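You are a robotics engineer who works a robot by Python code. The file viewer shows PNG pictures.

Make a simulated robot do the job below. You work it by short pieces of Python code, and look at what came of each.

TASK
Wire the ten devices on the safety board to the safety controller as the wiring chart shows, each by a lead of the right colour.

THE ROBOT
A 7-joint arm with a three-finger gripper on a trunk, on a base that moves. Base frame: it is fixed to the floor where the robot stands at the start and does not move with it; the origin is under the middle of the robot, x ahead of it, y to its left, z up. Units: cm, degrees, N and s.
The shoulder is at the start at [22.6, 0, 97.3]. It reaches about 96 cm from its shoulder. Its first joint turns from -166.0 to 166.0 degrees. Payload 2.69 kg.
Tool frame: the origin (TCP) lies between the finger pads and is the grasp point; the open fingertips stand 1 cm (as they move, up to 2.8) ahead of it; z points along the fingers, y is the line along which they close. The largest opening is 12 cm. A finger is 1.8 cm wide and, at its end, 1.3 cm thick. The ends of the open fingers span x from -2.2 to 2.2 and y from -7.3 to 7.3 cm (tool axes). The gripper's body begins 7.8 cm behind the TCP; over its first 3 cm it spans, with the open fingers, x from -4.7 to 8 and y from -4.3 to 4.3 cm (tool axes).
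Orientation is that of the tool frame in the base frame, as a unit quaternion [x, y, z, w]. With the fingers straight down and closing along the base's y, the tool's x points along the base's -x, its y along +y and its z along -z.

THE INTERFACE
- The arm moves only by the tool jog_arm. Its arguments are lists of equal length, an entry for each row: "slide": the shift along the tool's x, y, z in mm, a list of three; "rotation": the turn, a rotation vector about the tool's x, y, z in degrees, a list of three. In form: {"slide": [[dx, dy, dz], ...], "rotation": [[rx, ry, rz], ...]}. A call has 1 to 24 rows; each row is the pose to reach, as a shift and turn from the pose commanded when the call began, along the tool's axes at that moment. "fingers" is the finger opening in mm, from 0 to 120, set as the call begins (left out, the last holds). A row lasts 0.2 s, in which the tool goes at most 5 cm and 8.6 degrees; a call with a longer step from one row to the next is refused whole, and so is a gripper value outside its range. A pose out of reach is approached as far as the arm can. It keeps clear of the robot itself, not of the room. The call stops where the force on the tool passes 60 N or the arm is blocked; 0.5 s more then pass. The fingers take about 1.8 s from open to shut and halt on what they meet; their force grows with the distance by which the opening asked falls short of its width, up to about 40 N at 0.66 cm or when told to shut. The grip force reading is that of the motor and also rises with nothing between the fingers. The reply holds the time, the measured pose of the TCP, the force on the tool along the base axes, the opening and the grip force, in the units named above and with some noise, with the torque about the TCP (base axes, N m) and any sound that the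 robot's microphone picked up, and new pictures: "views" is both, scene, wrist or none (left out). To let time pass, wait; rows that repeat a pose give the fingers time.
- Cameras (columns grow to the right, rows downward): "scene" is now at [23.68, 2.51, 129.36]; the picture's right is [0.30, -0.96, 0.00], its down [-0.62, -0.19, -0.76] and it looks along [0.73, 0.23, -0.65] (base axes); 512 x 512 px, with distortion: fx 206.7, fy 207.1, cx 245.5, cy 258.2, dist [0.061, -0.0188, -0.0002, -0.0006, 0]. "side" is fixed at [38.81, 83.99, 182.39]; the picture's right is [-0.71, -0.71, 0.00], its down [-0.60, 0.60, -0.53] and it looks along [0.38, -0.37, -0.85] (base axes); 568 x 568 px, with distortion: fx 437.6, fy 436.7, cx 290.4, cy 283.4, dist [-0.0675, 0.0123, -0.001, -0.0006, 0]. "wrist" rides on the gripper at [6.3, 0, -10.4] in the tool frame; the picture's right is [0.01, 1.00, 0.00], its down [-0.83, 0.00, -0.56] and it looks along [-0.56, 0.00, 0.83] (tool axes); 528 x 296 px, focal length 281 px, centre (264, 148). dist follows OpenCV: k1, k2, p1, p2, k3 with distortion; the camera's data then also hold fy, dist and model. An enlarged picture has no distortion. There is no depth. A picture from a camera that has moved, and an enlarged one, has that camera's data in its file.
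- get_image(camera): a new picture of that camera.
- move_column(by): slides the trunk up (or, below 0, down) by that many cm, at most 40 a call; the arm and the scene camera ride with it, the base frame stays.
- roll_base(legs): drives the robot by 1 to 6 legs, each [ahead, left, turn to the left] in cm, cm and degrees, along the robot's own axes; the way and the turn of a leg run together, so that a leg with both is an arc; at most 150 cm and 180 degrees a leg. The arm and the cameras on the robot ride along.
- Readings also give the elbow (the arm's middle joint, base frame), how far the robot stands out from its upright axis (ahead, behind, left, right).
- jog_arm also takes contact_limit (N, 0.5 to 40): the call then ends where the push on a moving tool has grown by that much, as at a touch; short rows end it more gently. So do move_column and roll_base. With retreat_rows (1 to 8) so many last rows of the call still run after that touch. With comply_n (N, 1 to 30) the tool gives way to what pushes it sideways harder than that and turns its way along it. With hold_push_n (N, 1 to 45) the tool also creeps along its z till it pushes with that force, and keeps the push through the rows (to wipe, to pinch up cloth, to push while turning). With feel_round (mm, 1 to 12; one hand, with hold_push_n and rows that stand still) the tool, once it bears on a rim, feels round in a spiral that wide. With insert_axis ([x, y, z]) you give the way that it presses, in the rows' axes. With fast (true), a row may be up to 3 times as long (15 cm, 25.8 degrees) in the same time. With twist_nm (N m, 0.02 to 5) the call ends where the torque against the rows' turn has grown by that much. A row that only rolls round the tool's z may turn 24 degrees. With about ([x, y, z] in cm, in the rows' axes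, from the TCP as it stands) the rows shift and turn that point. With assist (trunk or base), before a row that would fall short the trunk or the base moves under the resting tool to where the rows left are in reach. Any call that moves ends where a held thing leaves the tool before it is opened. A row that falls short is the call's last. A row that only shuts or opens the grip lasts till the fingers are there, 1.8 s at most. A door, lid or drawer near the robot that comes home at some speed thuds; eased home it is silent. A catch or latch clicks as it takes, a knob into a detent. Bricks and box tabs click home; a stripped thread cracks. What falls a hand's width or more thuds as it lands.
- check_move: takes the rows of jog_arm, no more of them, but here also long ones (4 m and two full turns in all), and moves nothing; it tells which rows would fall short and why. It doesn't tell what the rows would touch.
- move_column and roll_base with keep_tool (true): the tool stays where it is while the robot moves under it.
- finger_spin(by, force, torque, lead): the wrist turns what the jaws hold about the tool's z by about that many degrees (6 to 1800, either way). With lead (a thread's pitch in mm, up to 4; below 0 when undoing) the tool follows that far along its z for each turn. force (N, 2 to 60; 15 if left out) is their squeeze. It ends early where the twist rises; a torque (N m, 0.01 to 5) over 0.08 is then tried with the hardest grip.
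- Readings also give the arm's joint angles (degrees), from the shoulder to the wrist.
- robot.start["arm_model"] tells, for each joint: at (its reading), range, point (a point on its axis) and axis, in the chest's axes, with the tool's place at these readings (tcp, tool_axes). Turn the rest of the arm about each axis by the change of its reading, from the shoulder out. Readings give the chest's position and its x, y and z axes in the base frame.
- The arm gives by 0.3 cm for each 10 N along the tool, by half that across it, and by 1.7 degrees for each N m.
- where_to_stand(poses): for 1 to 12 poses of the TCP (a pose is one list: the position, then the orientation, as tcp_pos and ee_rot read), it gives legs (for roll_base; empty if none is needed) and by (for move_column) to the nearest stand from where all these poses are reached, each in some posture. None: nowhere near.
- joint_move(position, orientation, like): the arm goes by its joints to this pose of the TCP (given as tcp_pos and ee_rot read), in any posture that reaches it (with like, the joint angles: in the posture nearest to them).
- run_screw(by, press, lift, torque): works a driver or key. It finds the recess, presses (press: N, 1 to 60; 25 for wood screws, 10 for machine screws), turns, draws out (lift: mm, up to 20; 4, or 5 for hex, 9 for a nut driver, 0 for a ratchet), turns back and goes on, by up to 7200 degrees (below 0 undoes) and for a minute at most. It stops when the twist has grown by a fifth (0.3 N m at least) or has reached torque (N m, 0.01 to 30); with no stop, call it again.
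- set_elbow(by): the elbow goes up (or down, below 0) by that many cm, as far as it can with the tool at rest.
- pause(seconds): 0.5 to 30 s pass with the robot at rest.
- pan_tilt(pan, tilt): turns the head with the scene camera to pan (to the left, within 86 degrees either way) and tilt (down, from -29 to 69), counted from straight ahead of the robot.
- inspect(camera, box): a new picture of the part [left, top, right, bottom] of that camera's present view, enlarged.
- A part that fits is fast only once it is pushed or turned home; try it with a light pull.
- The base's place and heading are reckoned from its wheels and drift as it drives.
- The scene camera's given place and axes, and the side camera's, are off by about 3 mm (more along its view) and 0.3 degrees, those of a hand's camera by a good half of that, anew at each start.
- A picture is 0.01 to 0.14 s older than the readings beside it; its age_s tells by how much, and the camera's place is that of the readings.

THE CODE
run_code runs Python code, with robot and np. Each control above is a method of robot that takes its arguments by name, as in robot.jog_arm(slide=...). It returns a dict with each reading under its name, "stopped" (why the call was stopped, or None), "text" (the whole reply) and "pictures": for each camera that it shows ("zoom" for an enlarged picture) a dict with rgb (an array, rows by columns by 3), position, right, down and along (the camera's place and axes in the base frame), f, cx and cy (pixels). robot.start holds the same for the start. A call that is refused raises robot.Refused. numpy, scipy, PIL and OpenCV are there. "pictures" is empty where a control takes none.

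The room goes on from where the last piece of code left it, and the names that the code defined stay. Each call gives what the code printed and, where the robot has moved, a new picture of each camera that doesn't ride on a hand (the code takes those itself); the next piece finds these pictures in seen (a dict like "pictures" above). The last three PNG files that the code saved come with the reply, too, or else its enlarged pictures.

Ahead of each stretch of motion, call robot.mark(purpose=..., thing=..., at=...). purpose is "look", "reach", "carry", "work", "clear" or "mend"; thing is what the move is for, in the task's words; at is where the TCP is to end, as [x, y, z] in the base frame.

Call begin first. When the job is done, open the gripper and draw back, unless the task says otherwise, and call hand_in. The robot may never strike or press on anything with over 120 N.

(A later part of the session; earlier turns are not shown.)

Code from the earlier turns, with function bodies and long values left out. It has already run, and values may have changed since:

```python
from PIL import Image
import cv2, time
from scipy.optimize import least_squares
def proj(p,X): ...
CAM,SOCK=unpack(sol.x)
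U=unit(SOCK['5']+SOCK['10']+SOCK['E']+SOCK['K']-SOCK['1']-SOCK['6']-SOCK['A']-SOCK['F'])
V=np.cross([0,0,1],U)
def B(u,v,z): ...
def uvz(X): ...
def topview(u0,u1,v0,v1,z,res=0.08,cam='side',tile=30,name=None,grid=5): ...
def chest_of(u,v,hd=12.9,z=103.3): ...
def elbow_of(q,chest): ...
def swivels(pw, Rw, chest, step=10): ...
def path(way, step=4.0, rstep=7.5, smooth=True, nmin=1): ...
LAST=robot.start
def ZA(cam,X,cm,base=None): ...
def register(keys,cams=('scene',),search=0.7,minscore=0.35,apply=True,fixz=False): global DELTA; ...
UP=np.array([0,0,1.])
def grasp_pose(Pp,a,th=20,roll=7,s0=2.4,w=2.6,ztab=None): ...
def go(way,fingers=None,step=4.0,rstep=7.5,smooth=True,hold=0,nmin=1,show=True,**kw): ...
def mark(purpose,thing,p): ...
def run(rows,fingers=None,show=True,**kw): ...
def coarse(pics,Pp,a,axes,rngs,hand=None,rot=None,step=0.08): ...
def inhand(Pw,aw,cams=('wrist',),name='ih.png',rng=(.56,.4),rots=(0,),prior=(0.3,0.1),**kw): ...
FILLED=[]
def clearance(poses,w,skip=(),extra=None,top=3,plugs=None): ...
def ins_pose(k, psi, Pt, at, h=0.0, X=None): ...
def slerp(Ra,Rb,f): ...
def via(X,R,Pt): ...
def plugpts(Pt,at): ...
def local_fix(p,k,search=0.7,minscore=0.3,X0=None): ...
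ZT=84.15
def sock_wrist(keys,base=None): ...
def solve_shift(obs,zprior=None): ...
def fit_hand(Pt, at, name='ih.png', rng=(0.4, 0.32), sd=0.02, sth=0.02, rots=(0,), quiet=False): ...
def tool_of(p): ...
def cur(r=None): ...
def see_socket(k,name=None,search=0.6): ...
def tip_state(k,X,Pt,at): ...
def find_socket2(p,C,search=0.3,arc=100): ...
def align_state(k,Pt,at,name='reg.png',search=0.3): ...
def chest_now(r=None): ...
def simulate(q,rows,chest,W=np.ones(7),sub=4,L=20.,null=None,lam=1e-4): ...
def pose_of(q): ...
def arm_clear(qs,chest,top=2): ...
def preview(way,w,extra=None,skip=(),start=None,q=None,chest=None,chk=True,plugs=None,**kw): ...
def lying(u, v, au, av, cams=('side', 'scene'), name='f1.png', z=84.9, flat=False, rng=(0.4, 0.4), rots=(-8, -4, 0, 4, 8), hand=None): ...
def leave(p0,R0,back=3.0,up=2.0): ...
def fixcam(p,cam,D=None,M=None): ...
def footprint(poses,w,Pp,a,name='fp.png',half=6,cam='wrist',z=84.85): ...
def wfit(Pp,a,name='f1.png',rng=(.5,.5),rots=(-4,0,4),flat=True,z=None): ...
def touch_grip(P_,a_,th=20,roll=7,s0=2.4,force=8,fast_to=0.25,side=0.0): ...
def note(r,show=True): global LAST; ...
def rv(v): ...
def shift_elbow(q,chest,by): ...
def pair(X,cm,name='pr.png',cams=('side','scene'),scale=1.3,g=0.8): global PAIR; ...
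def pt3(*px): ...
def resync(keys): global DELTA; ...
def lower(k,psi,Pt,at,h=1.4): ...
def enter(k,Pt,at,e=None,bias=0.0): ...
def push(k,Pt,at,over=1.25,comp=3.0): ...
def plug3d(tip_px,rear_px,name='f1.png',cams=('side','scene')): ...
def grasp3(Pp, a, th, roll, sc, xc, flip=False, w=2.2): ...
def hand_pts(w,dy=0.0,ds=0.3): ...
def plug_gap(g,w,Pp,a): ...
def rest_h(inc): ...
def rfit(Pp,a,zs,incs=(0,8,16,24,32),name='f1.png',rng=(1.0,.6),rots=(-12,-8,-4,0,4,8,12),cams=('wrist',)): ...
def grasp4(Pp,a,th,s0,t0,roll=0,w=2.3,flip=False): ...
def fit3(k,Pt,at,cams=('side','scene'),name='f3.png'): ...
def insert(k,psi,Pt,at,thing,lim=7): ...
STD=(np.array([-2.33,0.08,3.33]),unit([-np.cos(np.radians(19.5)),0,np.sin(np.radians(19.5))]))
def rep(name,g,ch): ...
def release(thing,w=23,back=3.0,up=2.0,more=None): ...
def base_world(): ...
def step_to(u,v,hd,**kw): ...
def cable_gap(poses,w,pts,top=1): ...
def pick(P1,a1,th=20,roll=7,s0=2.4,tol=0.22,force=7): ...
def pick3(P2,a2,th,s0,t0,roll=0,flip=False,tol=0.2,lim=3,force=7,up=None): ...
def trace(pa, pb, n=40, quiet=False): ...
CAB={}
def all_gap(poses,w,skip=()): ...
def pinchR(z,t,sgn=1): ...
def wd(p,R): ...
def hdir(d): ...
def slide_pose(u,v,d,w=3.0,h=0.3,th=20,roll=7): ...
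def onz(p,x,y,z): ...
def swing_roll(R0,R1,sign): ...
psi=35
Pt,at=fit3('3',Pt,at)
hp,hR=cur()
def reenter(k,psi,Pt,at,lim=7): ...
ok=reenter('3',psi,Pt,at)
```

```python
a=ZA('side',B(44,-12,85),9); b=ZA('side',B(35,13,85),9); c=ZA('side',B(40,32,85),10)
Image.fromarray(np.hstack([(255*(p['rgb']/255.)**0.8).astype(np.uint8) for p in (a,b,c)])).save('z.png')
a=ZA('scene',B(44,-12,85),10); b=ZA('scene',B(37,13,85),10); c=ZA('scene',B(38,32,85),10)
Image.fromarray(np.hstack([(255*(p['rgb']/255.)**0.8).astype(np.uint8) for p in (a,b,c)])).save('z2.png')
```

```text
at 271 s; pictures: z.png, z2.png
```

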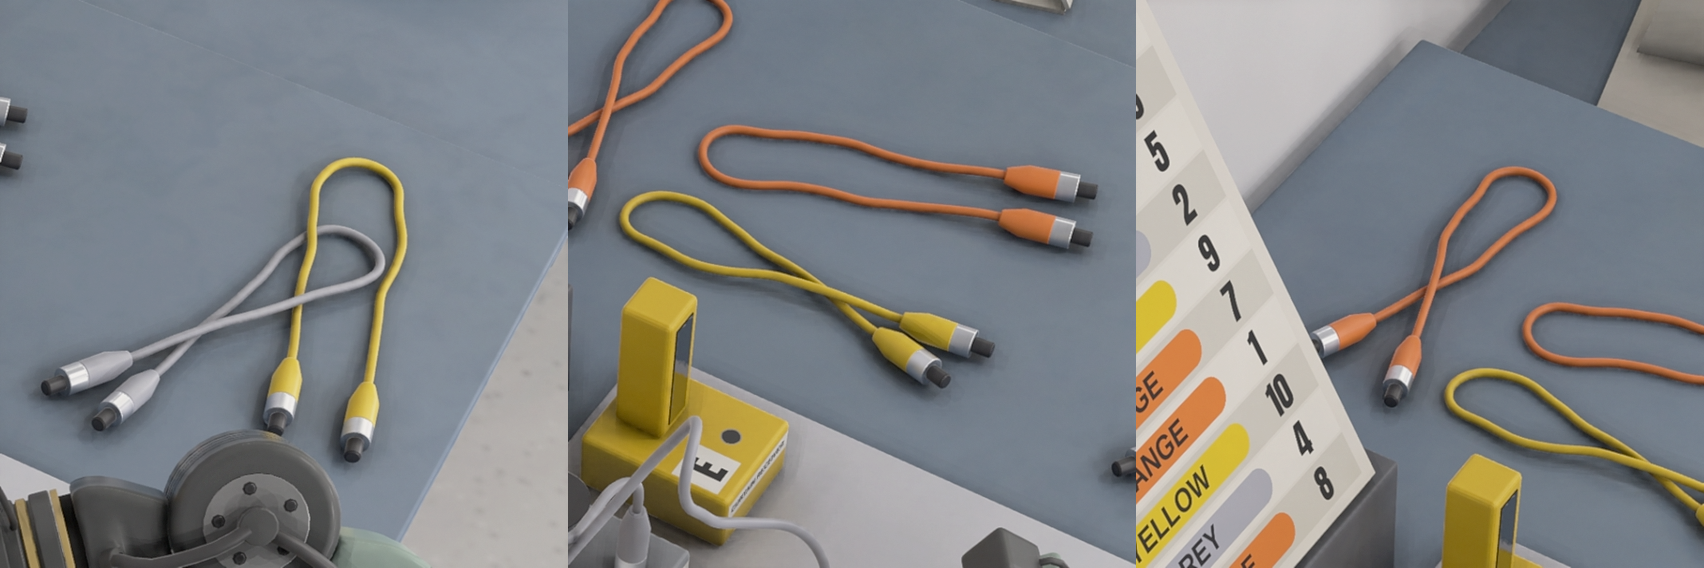

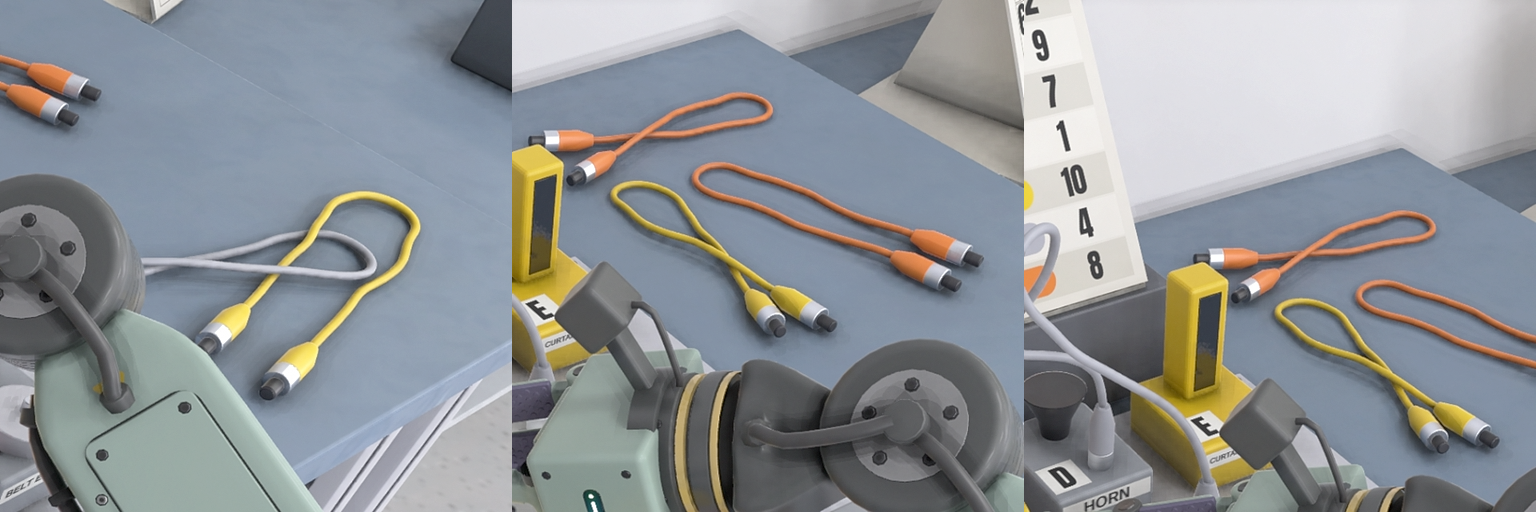

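```python
keyp={'O3':grasp_pose(B(45.3,5,84.9),hdir(-83),20,7,2.4,2.6,ZT),'G3':grasp_pose(B(31.7,-4.8,84.9),hdir(150),20,7,2.4,2.6,ZT),'Y3':grasp_pose(B(35,5.8,84.9),hdir(-88),20,7,2.4,2.6,ZT),'Y4':grasp_pose(B(35.5,-15.2,84.9),hdir(190),20,7,2.4,2.6,ZT),
 'p20':grasp_pose(B(24,-3,85.5),hdir(0),20,7,2.4,2.6),'p40':grasp_pose(B(42,14,84.9),hdir(10),20,7,2.4,2.6,ZT)}
for k,ps in [('7',18),('F',20),('4',10),('J',25),('E',30),('9',-12),('K',25),('8',0),('10',80),('H',20)]: keyp[k]=ins_pose(k,ps,*STD)
cz=chest_now()[0][2]
def swr(g,c):
    o=[(s,q) for s,q in swivels(g[0],g[1],c) if s>=0 and q[5]>0 and elbow_of(q,c)[2]>92 and q[0]<120]
    return '%d..%d'%(o[0][0],o[-1][0]) if o else '-'
for (su,sv) in [(15,-52),(20,-50),(25,-50),(30,-50),(22,-55),(28,-55),(35,-50)]:
    for hd in (12.9,):
        d=hdir(hd-12.9+90); bc=B(su,sv,0)-d*22.7; u_,v_=uvz(bc)[:2]; c=chest_of(u_,v_,hd,cz)
        print((su,sv,hd),' '.join('%s:%s'%(k,swr(g,c)) for k,g in keyp.items()))
print({k:v for k,v in LAST.items() if k not in('pictures','text')})
```

```text
(15, -52, 12.9) O3:- G3:60..120 Y3:40..80 Y4:60..100 p20:60..90 p40:40..140 7:60..90 F:60..90 4:60..100 J:- E:60..100 9:60..90 K:- 8:60..90 10:50..100 H:-
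(20, -50, 12.9) O3:30..80 G3:60..120 Y3:30..80 Y4:60..110 p20:60..90 p40:50..120 7:60..90 F:60..90 4:60..90 J:- E:50..100 9:60..70 K:- 8:60..90 10:50..100 H:-
(25, -50, 12.9) O3:30..80 G3:60..110 Y3:30..80 Y4:60..110 p20:60..90 p40:50..120 7:60..90 F:50..90 4:60..90 J:- E:50..100 9:60..70 K:- 8:60..90 10:50..100 H:-
(30, -50, 12.9) O3:30..80 G3:60..110 Y3:30..80 Y4:60..110 p20:60..90 p40:50..110 7:60..90 F:50..90 4:60..90 J:- E:80..100 9:60..60 K:- 8:60..90 10:50..100 H:-
(22, -55, 12.9) O3:- G3:60..120 Y3:- Y4:60..110 p20:60..90 p40:30..140 7:60..90 F:50..90 4:60..90 J:- E:50..100 9:60..90 K:- 8:60..90 10:50..100 H:-
(28, -55, 12.9) O3:- G3:60..120 Y3:- Y4:60..110 p20:60..90 p40:40..130 7:50..90 F:50..90 4:60..90 J:- E:50..100 9:50..80 K:- 8:50..90 10:50..100 H:60..80
(35, -50, 12.9) O3:30..80 G3:60..100 Y3:30..80 Y4:60..110 p20:60..90 p40:50..110 7:50..90 F:50..90 4:60..90 J:- E:80..100 9:50..60 K:- 8:50..90 10:50..100 H:60..90
{'stopped': None, 'time': 271.0, 'tcp_pos': [77.41, 26.22, 92.0], 'ee_rot': [0.751, 0.333, 0.517, -0.239], 'wrist_force': [-1.1, -1.5, -4.4], 'ft_torque': [-0.21, 0.1, -0.05], 'grip_width': 1.43, 'finger_force': 24.1, 'joint angles': [99.0, 69.1, -77.6, 115.8, -58.7, 55.3, -45.2], 'elbow': [28.64, 7.63, 89.2], "joints allow a turn about the tool's z of": [220.0, -130.0], 'trunk travel left (down, up)': [-58.9, 2.4], 'robot x, y, heading': [9.56, 42.44, -2.5], 'stands out': [72.4, 30.6, 30.6, 40.7], 'chest position': [21.8, 41.86, 101.22], 'chest axes': [[0.9991, -0.0426, -0.0003], [0.0426, 0.9991, 0.0002], [0.0002, -0.0002, 1.0]], 'head pan, tilt': [-15.1, 48.0], 'heard': 'snap'}
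at 271 s; pictures: none, as the robot has not moved
```

```python
Po1,ao1=lying(45.3,5.1,.12,-1,name='f1.png'); Po2,ao2=lying(48.8,6.3,.2,-1,name='f2.png')
def base_for(su,sv,hd):
    bc=B(su,sv,0)-np.array([np.cos(np.radians(hd)),np.sin(np.radians(hd)),0])*22.7; return (*uvz(bc)[:2],hd)
def pre_drive(pose,st):
    # where the tool must be now so that it is at 'pose' after the drive to stand st
    c0,R0_=chest_now(); c1,R1_=chest_of(*st,c0[2]); Rr=R0_@R1_.T
    return c0+Rr@(pose[0]-c1),Rr@pose[1]
stA=base_for(22,-49.5,25); print(stA)
g=grasp_pose(Po1,ao1,20,7,2.4,2.3,ZT); pd=pre_drive((g[0]+UP*10-V*3,g[1]),stA); print(uvz(pd[0]))
p0,R0=cur(); lv=leave(p0,R0,3.5,2.5)
way=lv+[(B(9,-7,100),slerp(R0,pd[1],.3)),(B(16,-6,100.5),slerp(R0,pd[1],.75)),pd]
preview(way,2.3,skip=('plug3',))
rows=path([(p0,R0)]+way); print(len(rows),all_gap(rows,2.3,skip=('Y1',)))
```

```text
plug [45.24  4.97 84.91] dir [ 0.21 -0.98 -0.01] [(87, 0.008), (96, 0.011)]
plug [48.75  6.3  84.9 ] dir [ 0.28 -0.96 -0.  ] [(98, 0.009), (85, 0.016)]
(np.float64(26.75695112735979), np.float64(-71.69597747277443), 25)
[21.46 -2.62 97.3 ]
 hand [('ctrl', 2.56), ('plug5', 4.83), ('devJ', 4.93)] arm [('pinK', 8.6), ('fK', 8.7)] 
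 q end [  56.  117. -108.   56.  -67.  111.   -4.] elbow [  6. -27. 117.] lowest [  8. -53.  90.] q1max 104.0 q4max 115.0 q6 60.0 111.0 maxstep 11.0 miss 0.01
15 every row is in reach
15 [(3.9, 'C5', [3.3, 6.5, 3.3]), (5.9, 'D2', [2.4, -3.8, 8.5])]
at 271 s; pictures: scene, side, f1.png, f2.png
```

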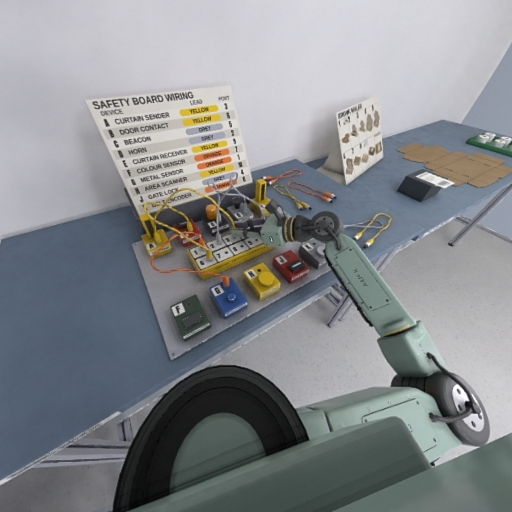

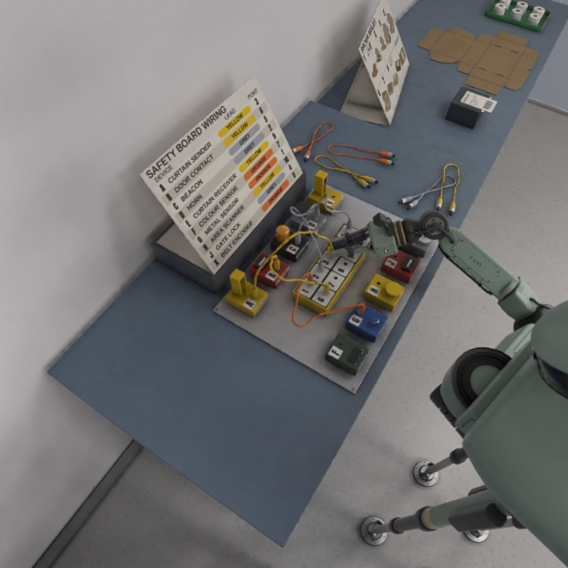

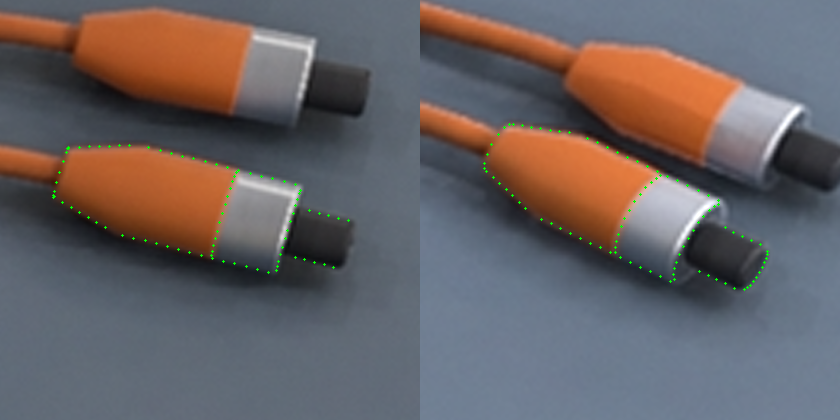

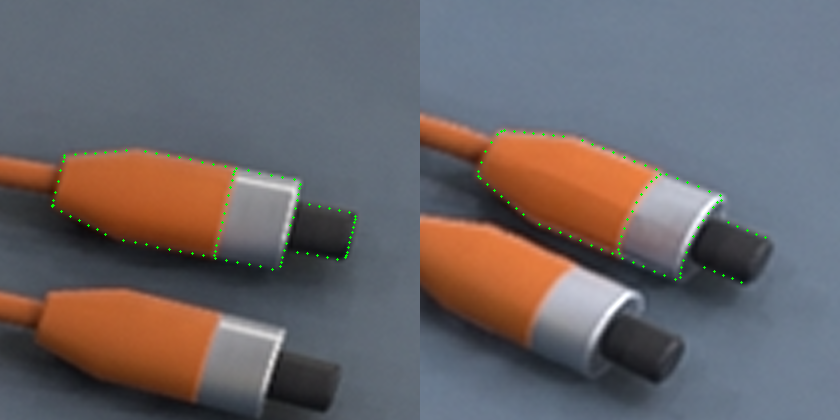

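```python
lv=release('yellow lead A to port 3',23,3.5,2.5)
mark('reach','orange lead for device F and port 7',g[0])
r=go(way)
if not r['stopped']:
    step_to(*stA)
    register(['E','4','9','10','J','K','8','H','F','7'],search=1.5,fixz=True)
    print(uvz(cur()[0]))
```

```text
t 275.6 stop  | tcp [21.49 -2.59 97.33] Fuv [ 0.04  1.02 -0.2 ] grip 2.25 0.1  
   q [  57.  113. -101.   56.  -73.  114.   -3.] elb [  7. -27. 115.] []
   err [ 0.06 -0.12 -0.02] 0.55
leg [ -8.  -57.5  27.9]
t 280.8 stop  | tcp [44.3   5.16 97.13] Fuv [0.69 0.76 0.7 ] grip 2.25 0.0  
   q [  57.  113. -101.   56.  -73.  114.   -3.] elb [ 43. -23. 115.] []
   base [ 26.24 -71.43] 24.2
scene E [0.2  1.53 0.  ] 0.06
scene 4 [ 0.32 -0.88  0.  ] 0.66
scene 9 [ 1.24 -1.02  0.  ] 0.78
scene 10 [-1.45  0.38  0.  ] 0.27
scene J [ 0.03 -1.16  0.  ] 0.08
scene K [-1.16  1.11  0.  ] 0.08
scene 8 [ 1.12 -0.72  0.  ] 0.82
scene H [-1.48  1.3   0.  ] 0.05
scene F [ 1.44 -1.09  0.  ] 0.17
scene 7 [ 1.13 -0.69  0.  ] 0.96
DELTA [-0.83  1.71  0.18 -0.78] rms 5.07 4
[43.26  3.88 97.28]
at 281 s; pictures: scene, side, reg.png
```

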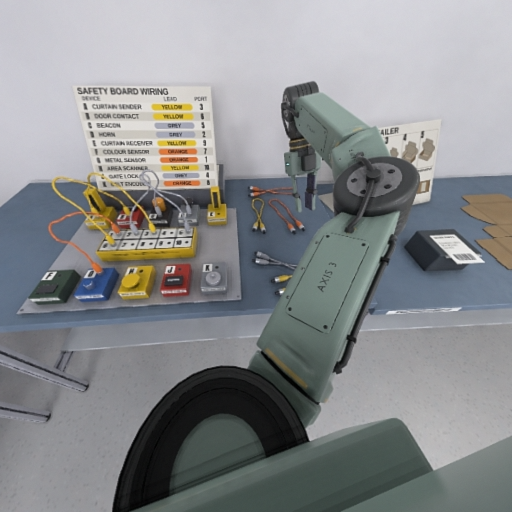

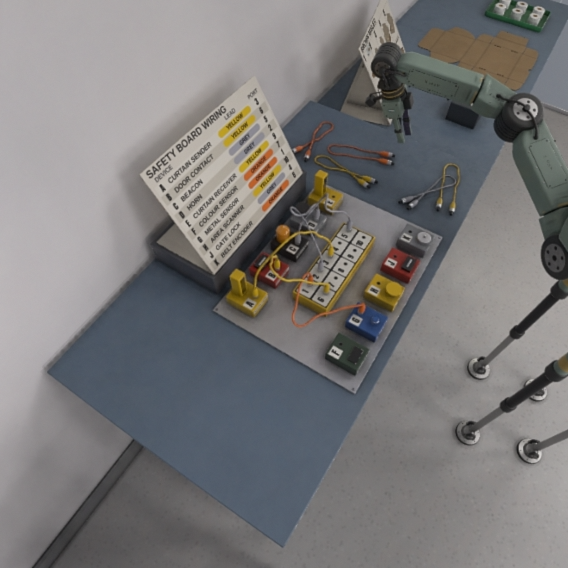

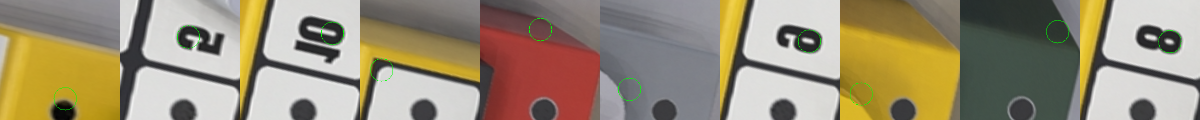

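```python
DELTA=np.array([0.3,0.94,0.14,-0.45])
z=ZA('scene',B(0,-3,88),26); im=cv2.resize(z['rgb'].astype(np.uint8),None,fx=2,fy=2,interpolation=cv2.INTER_CUBIC)
for k in ['E','4','9','10','J','K','8','H','F','7']:
    uv=np.array(proj(z,SOCK[k]))*2; cv2.circle(im,tuple(np.round(uv).astype(int).tolist()),4,(0,255,0),1)
Image.fromarray(im).save('z.png'); ZR=z
```

```text
at 281 s; pictures: z.png
```

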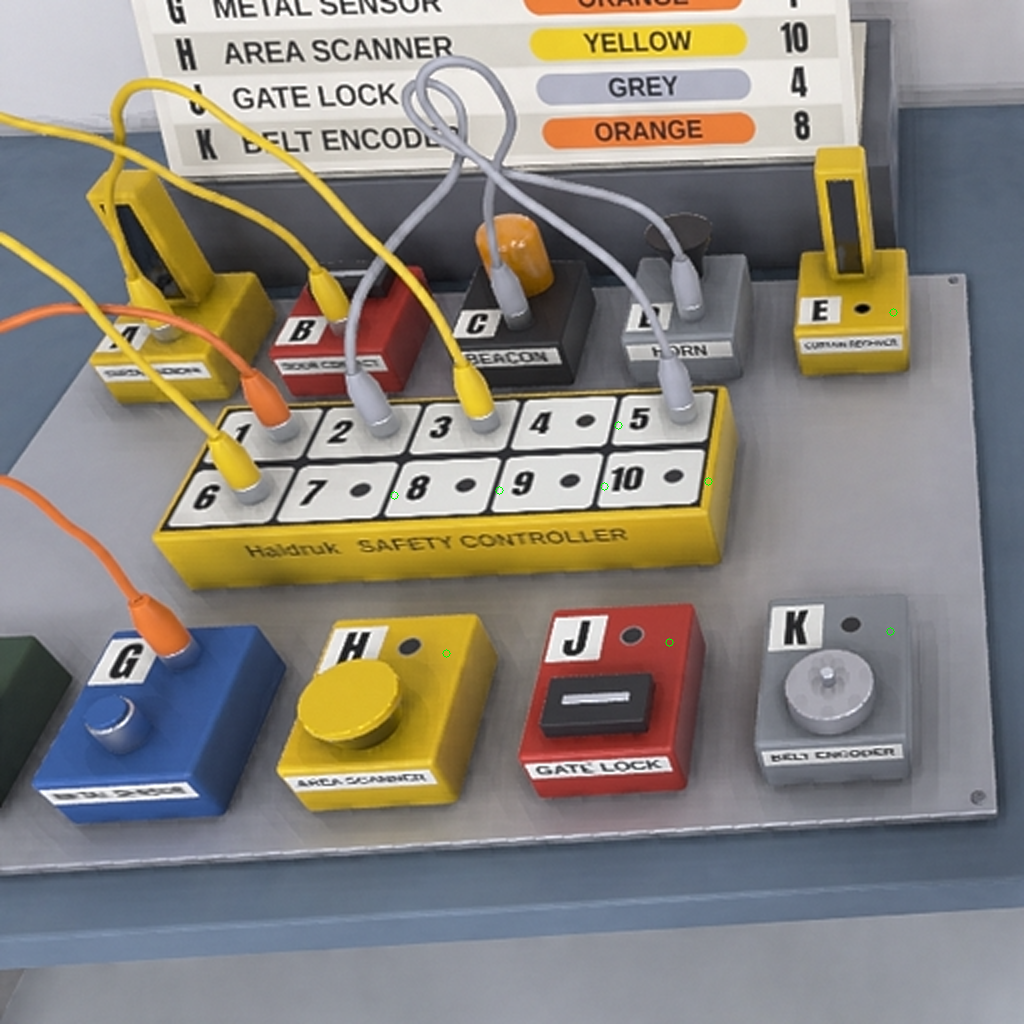

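```python
DELTA=np.array([0.3,0.94,0.18,-0.45])
man={'E':(862,308),'4':(585,421),'7':(360,490),'8':(466,485),'9':(570,481),'10':(674,476),'H':(409,647),'J':(631,635),'K':(850,624)}
def coarse_reg(z,man,s=2):
    global DELTA
    def rs(D):
        q=fixcam(z['raw'],'scene',D); return np.r_[np.concatenate([np.array(proj(q,SOCK[k]))-np.array(v)/s for k,v in man.items()]),(D[2]-DELTA[2])*100]
    o=least_squares(rs,DELTA); DELTA=o.x; print(DELTA,np.abs(o.fun).max())
coarse_reg(ZR,man)
register(['E','4','9','10','J','K','8','H','F','7'],search=0.5,fixz=True)
print(uvz(cur()[0]),uvz(chest_now()[0]+chest_now()[1]@[10,0,0]))
Po1,ao1=lying(45.24,4.97,.21,-.98,name='f1.png')
```

```text
[ 0.2  -0.95  0.18 -0.58] 0.39613329577235845
scene E [0.02 0.02 0.  ] 1.18
scene 4 [0.04 0.04 0.  ] 0.79
scene 9 [0.02 0.01 0.  ] 0.81
scene 10 [0.04 0.03 0.  ] 0.77
scene J [0.03 0.   0.  ] 0.63
scene K [0.03 0.02 0.  ] 0.62
scene 8 [0.03 0.01 0.  ] 0.82
scene H [0.02 0.   0.  ] 0.62
scene F [0.02 0.02 0.  ] 0.6
scene 7 [0.02 0.01 0.  ] 0.77
DELTA [ 0.18 -0.97  0.18 -0.6 ] rms 0.16 10
[46.08  4.42 97.28] [ 23.37 -49.88 101.27]
plug [45.24  4.97 84.91] dir [ 0.21 -0.98 -0.01] [(87, 0.008), (96, 0.01)]
at 281 s; pictures: reg.png, f1.png
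```

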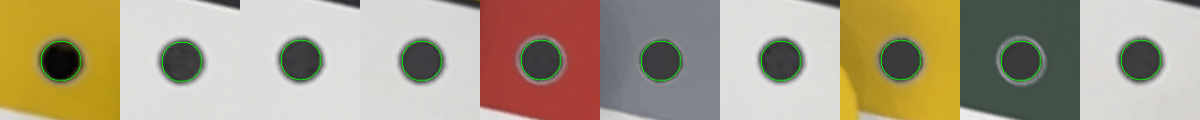

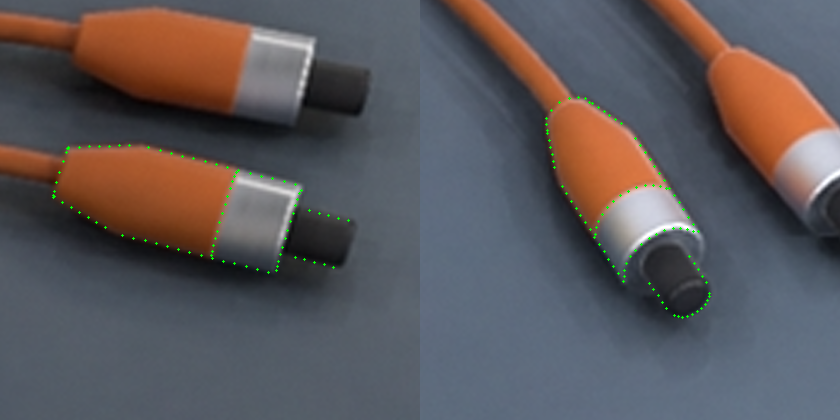

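```python
g=grasp_pose(Po1,ao1,20,7,2.4,2.3,ZT); way=[(g[0]+UP*3.2,g[1])]
preview(way+[g],2.3)
mark('reach','orange lead for device F and port 7',g[0])
r=go(way,step=2.5)
P1,a1=wfit(Po1,ao1)
print((P1-Po1)@np.c_[U,V,UP])
```

```text
hand [('table', 0.01), ('board', 14.7), ('chart', 14.77)] arm [('chart', 15.5), ('table', 17.0)] 
 q end [  51.  105. -105.   52.  -77.  108.   -2.] elbow [ 43. -21. 109.] lowest [ 43. -21. 109.] q1max 52.0 q4max 52.0 q6 108.0 113.0 maxstep 3.0 miss 0.00
3 every row is in reach
t 282.0 stop  | tcp [44.41  8.23 90.49] Fuv [ 0.42  1.34 -0.8 ] grip 2.25 0.1  
   q [  50.  107. -104.   49.  -77.  110.   -4.] elb [ 42. -20. 111.] []
   err [-0.04  0.17  0.03] 0.05
plug [45.37  4.95 85.02] dir [ 0.2  -0.98 -0.  ] [(90, 0.009)]
[ 0.13 -0.02  0.12]
at 282 s; pictures: scene, side, f1.png
```

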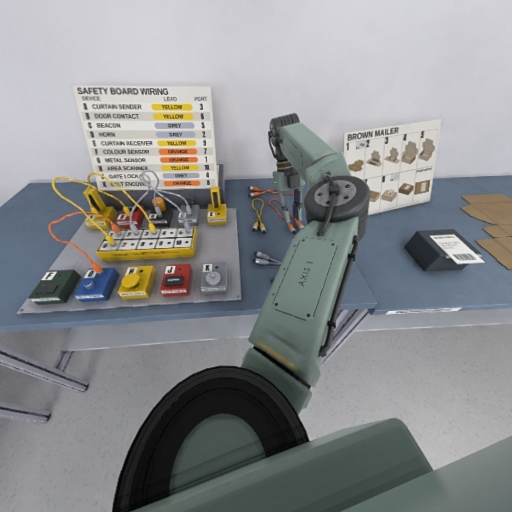

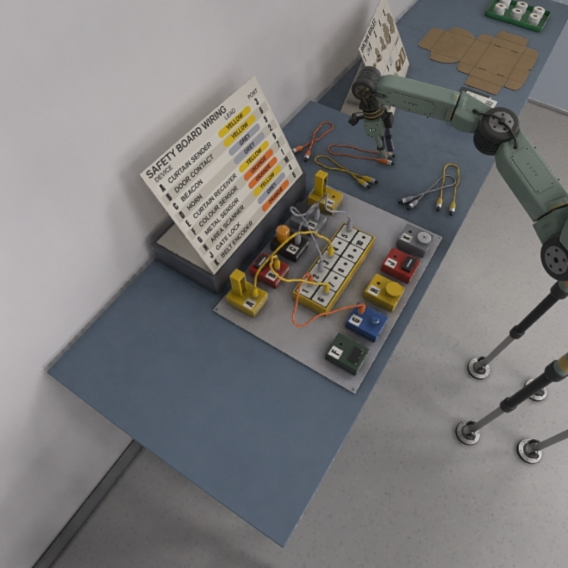

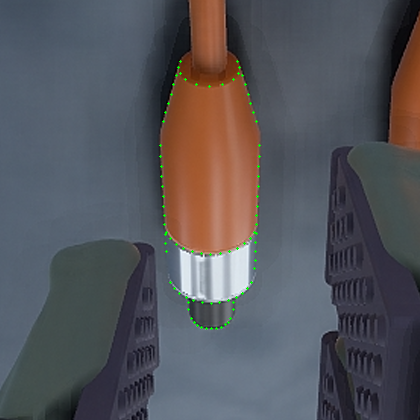

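```python
Pt,at=pick(P1,a1,20)
```

```text
touch: True at [-0.08 -0.04  0.05] F [-0.4, -0.4, 0.6]
plug [45.35  5.05 85.11] dir [ 0.2  -0.98 -0.  ] [(90, 0.009)]
in hand: shoulder [-2.29  0.04  3.39] theta 20.0 yaw -0.0 s0 2.38 t0 0.14
t 286.0 stop  | tcp [44.41  8.13 87.39] Fuv [ 0.59 -0.55  0.8 ] grip 1.49 27.7  
   q [  51.  104. -105.   51.  -77.  108.   -2.] elb [ 43. -21. 110.] []
in hand: shoulder [-2.28  0.06  3.39] theta 20.1 yaw -0.0 s0 2.40 t0 0.08
   n 90 med 0.01
at 286 s; pictures: scene, side, ih.png
```

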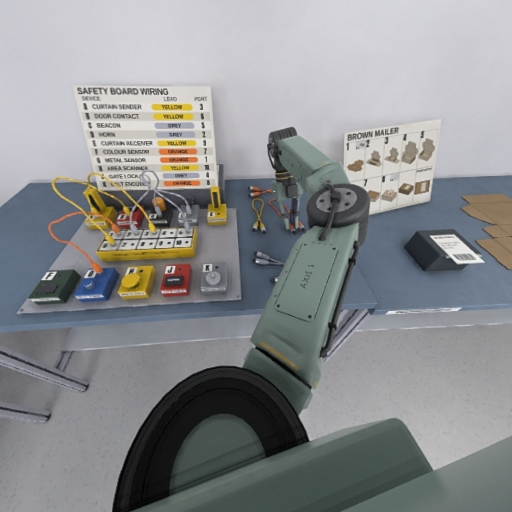

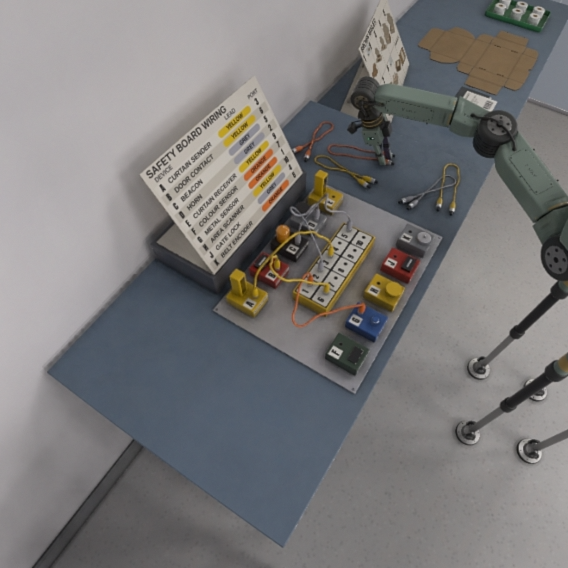

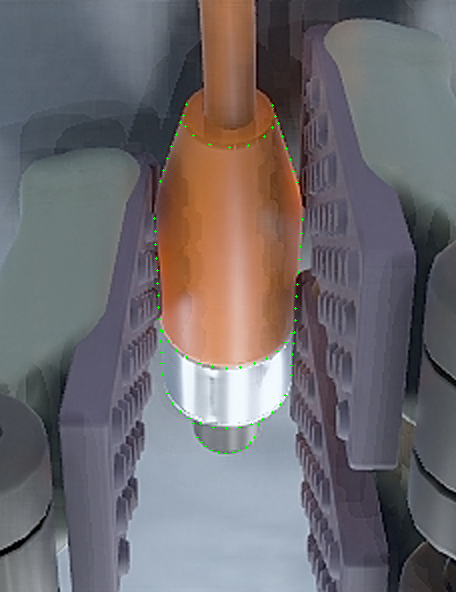

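```python
CAB.pop('Y1',None)
pair(B(-10,5,98),20)
ch=chest_now()
for psi in (0,8,15,22,30,40,50):
    g=ins_pose('7',psi,Pt,at); print(psi,swr(g,ch),clearance([g],2.3,skip=('ctrl',)),all_gap([g,(g[0]+UP*4,g[1])],2.3))
```

```text
0 60..90 [('plugG', 0.35), ('fH', 0.95), ('plug6', 1.87)] [(1.5, 'G1', [-2.9, -5.3, -6.3]), (2.3, 'B6', [1.4, -5.0, 2.2])]
8 60..90 [('fH', 0.57), ('plugG', 1.81), ('plug6', 1.83)] [(2.3, 'B6', [1.7, -4.9, 2.9]), (2.9, 'G1', [-2.6, -6.6, -5.6])]
15 60..90 [('fH', 0.63), ('plug6', 1.84), ('devH', 2.53)] [(2.3, 'B6', [1.9, -4.8, 3.5]), (3.4, 'D2', [3.4, 1.4, 6.1])]
22 60..90 [('fH', 0.59), ('plug6', 1.93), ('devH', 2.53)] [(2.4, 'B6', [2.1, -4.6, 4.0]), (3.2, 'D2', [3.4, 1.9, 5.9])]
30 60..100 [('fH', 0.73), ('plug6', 2.11), ('plug2', 2.3)] [(2.6, 'B6', [2.3, -4.2, 4.6]), (2.9, 'D2', [3.3, 2.5, 5.7])]
40 80..100 [('plug2', 1.88), ('fH', 2.17), ('plug6', 2.43)] [(2.5, 'D2', [3.1, 3.2, 5.2]), (3.0, 'B6', [2.5, -3.7, 5.3])]
50 80..100 [('plug2', 1.54), ('devH', 2.71), ('devJ', 2.77)] [(2.1, 'D2', [2.9, 3.7, 4.6]), (3.4, 'B6', [2.8, -3.0, 5.8])]
at 286 s; pictures: pr.png
```

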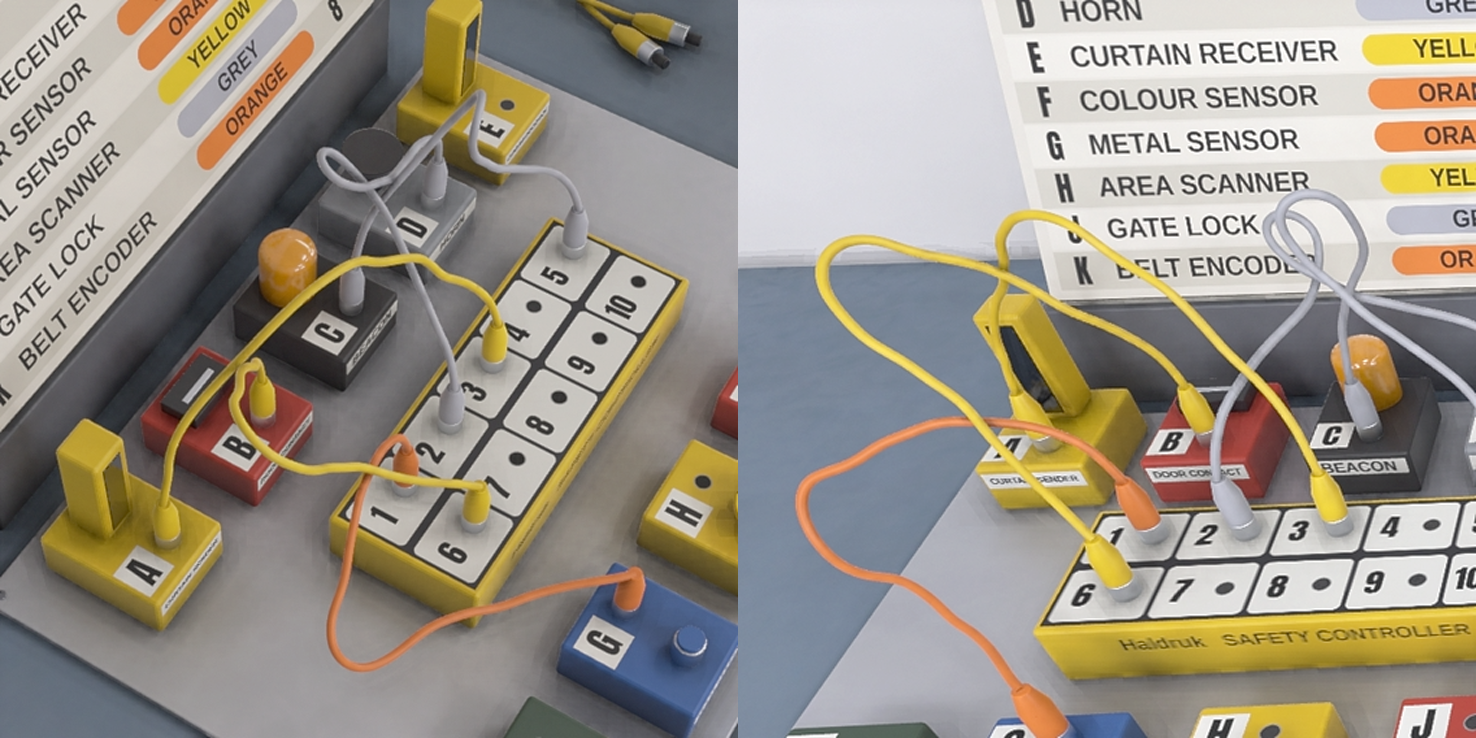

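```python
CAB['A3']=trace([(163,508),(172,440),(205,385),(260,325),(330,280),(380,260),(420,262),(445,282),(480,292),(497,322)],[(1020,395),(993,330),(1002,270),(1008,222),(1035,213),(1090,235),(1150,285),(1210,340),(1280,410),(1318,470)])
CAB['B6']=trace([(262,380),(255,363),(240,375),(237,410),(265,450),(310,470),(360,467),(420,480),(478,485)],[(1188,385),(1120,330),(1010,275),(870,240),(822,262),(850,325),(930,382),(1020,465),(1093,540)])
psi=36; ip,iR=ins_pose('7',psi,Pt,at); p0,R0=cur(); f=swing_roll(R0,iR,0)
way=[(p0+UP*3,R0),via(B(43,-1,97),f(.2,.2),Pt),via(B(32,-5,102),f(.55,.55),Pt),via(B(15,-6,99),f(.9,.9),Pt),via(B(0,-4.5,96),iR,Pt),(ip+UP*3.3,iR)]
preview(way+[(ip,iR)],1.5,skip=('ctrl',))
rows=path([(p0,R0)]+way); print(len(rows),all_gap(rows,1.5))
```

```text
len 36.3 [(-20, 12, 93), (-19, 12, 96), (-17, 12, 99), (-15, 10, 102), (-13, 9, 104), (-10, 7, 106), (-7, 6, 104), (-5, 5, 102), (-3, 4, 99), (-1, 3, 96)]
len 35.1 [(-10, 12, 93), (-12, 12, 96), (-14, 10, 99), (-16, 9, 102), (-18, 8, 104), (-21, 5, 104), (-19, 3, 102), (-17, 2, 99), (-14, 1, 97), (-12, -1, 94)]
swing 91 roll -27
 hand [('fH', 1.4), ('plug2', 2.17), ('devH', 2.53)] arm [('pinK', 6.8), ('fK', 6.8)] 
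 q end [  54.   90.  -92.  140. -160.   63.   81.] elbow [ 45. -21. 101.] lowest [ 45. -21. 101.] q1max 99.0 q4max 147.0 q6 41.0 110.0 maxstep 15.0 miss 0.00
20 would fall short: row 16, 17 (row 16: joint 4 at its end (1 is at the shoulder); short by 3.6 cm and 3.0 degrees; another posture of the arm reaches the last pose; with assist the robot looks for a place from which the rows are in reach)
19 [(3.7, 'D2', [0.9, 3.3, 6.4]), (3.8, 'B6', [-0.4, -4.2, 6.1])]
at 286 s; pictures: scene, side
```

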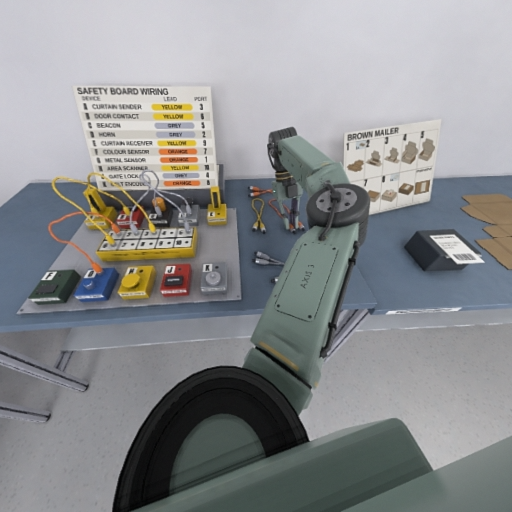

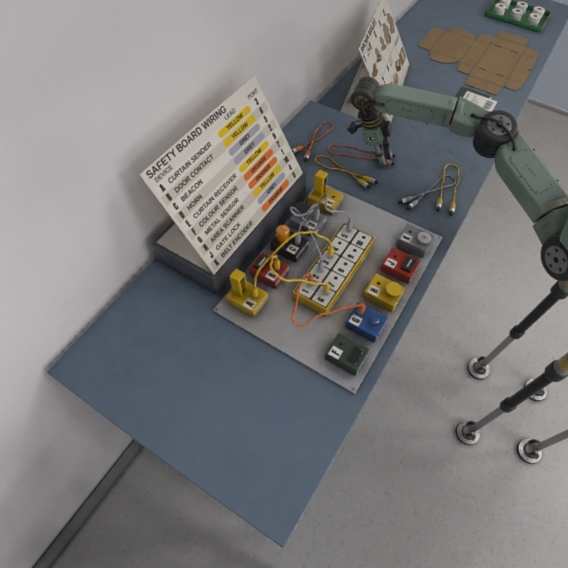

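```python
for psi in (20,28,33,38):
    g=ins_pose('7',psi,Pt,at); print(psi,[(s,np.round(q[[0,3,4,5]]).astype(int).tolist()) for s,q in swivels(g[0],g[1],ch) if q[5]>0 and 40<=s<=110])
for psi in (28,33):
    ip,iR=ins_pose('7',psi,Pt,at); f=swing_roll(R0,iR,0)
    way=[(p0+UP*3,R0),via(B(43,-1,96),f(.15,.2),Pt),via(B(32,-4,100),f(.35,.5),Pt),via(B(15,-4.5,98),f(.62,.85),Pt),via(B(1,-3.5,96),f(.86,1),Pt),(ip+UP*3.3,iR)]
    preview(way+[(ip,iR)],1.5,skip=('ctrl',))
    rows=path([(p0,R0)]+way); print(len(rows),all_gap(rows,1.5))
```

```text
20 [(60, [38, 139, -154, 78]), (70, [40, 139, -156, 82]), (80, [41, 139, -159, 86]), (90, [41, 139, -162, 89])]
28 [(60, [44, 140, -160, 67]), (70, [46, 140, -160, 70]), (80, [48, 140, -160, 73]), (90, [48, 140, -161, 76]), (100, [48, 140, -163, 79])]
33 [(60, [48, 140, -164, 59]), (70, [50, 140, -162, 62]), (80, [52, 140, -161, 65]), (90, [52, 140, -160, 68]), (100, [52, 140, -160, 71]), (110, [52, 140, -161, 74])]
38 [(70, [54, 140, -164, 53]), (80, [55, 140, -161, 56]), (90, [56, 140, -159, 59]), (100, [56, 140, -157, 63]), (110, [55, 140, -157, 67])]
swing 91 roll -17
 hand [('fH', 0.62), ('plug6', 2.39), ('plug2', 2.43)] arm [('fJ', 7.8), ('fH', 8.4)] 
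 q end [  46.  111. -100.  140. -160.   69.  107.] elbow [ 40. -20. 114.] lowest [ 43. -21. 111.] q1max 84.0 q4max 140.0 q6 50.0 110.0 maxstep 16.0 miss 0.00
18 every row is in reach
17 [(3.6, 'B6', [-0.6, -4.6, 5.6]), (3.9, 'D2', [1.0, 2.7, 6.8])]
swing 91 roll -23
 hand [('fH', 0.96), ('plug2', 2.26), ('plug6', 2.5)] arm [('fJ', 7.3), ('devJ', 8.0)] 
 q end [  51.  104.  -97.  140. -161.   63.   97.] elbow [ 43. -21. 109.] lowest [ 43. -21. 109.] q1max 84.0 q4max 140.0 q6 48.0 110.0 maxstep 18.0 miss 0.00
18 every row is in reach
17 [(3.7, 'B6', [-0.5, -4.3, 5.9]), (3.8, 'D2', [0.9, 3.0, 6.6])]
at 286 s; pictures: scene, side
```

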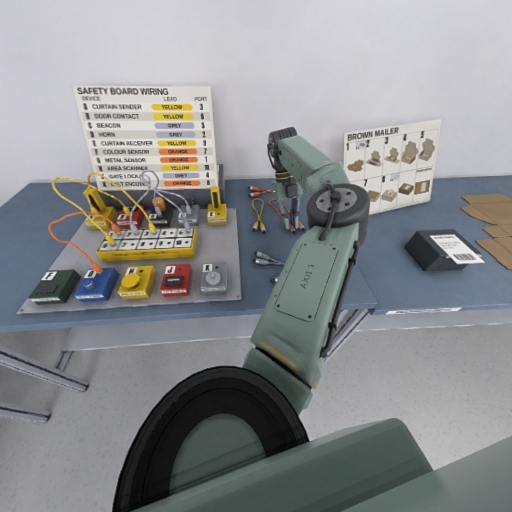

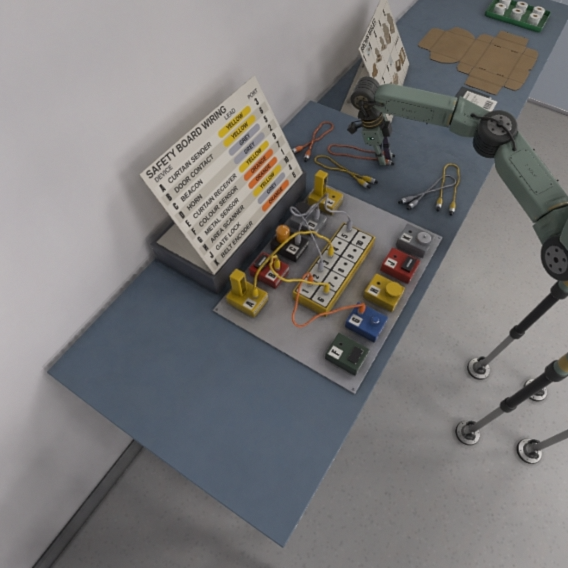

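```python
psi=36; ip,iR=ins_pose('7',psi,Pt,at); f=swing_roll(R0,iR,0)
way=[(p0+UP*3,R0),via(B(43,-1,96),f(.15,.2),Pt),via(B(32,-4,100),f(.35,.5),Pt),via(B(15,-4.5,98),f(.62,.85),Pt),via(B(1,-3.5,96),f(.86,1),Pt),(ip+UP*3.3,iR)]
preview(way+[(ip,iR)],1.5,skip=('ctrl',))
mark('carry','orange lead to port 7',ip+UP*3.3)
r=go(way,step=3,rstep=5,hold=1)
Pt,at=fit_hand(Pt,at,sd=.03)
resync(['7','8','9'])
Pt,at=fit3('7',Pt,at)
pair(B(12,-2,90),20)
```

```text
swing 91 roll -27
 hand [('fH', 1.4), ('plug2', 2.17), ('devH', 2.53)] arm [('fJ', 7.0), ('devJ', 7.8)] 
 q end [  54.   99.  -95.  140. -161.   59.   91.] elbow [ 45. -21. 107.] lowest [ 45. -21. 107.] q1max 84.0 q4max 140.0 q6 46.0 110.0 maxstep 18.0 miss 0.00
18 every row is in reach
t 291.0 stop  | tcp [-3.84 -4.35 95.25] Fuv [ 0.19 -0.05  0.4 ] grip 1.49 27.5  
   q [  55.   92.  -87.  140. -154.   63.   79.] elb [ 46. -21. 102.] []
   err [-0.36 -0.01 -0.08] 0.35
in hand: shoulder [-2.23  0.06  3.32] theta 19.0 yaw 0.3 s0 2.33 t0 0.08
   n 87 med 0.009
   7 [ 0.13 -0.04] 0.73
   8 [-0.62 -0.46] 0.12
   9 [0.55 0.25] 0.16
   shift [ 0.13 -0.04 -0.  ]
   side socket 7 off [-0.    0.01] score 0.85
   scene socket 7 off [0.89 0.46] score 0.21
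plug [-5.19 -2.49 91.92] dir [ 0.   -0.01 -1.  ] [(86, 0.013), (64, 0.01)]
in hand: shoulder [-2.21  0.06  3.29] theta 19.4 yaw 0.0 s0 2.30 t0 0.11
at 291 s; pictures: scene, side, ih.png, f3.png, pr.png
```

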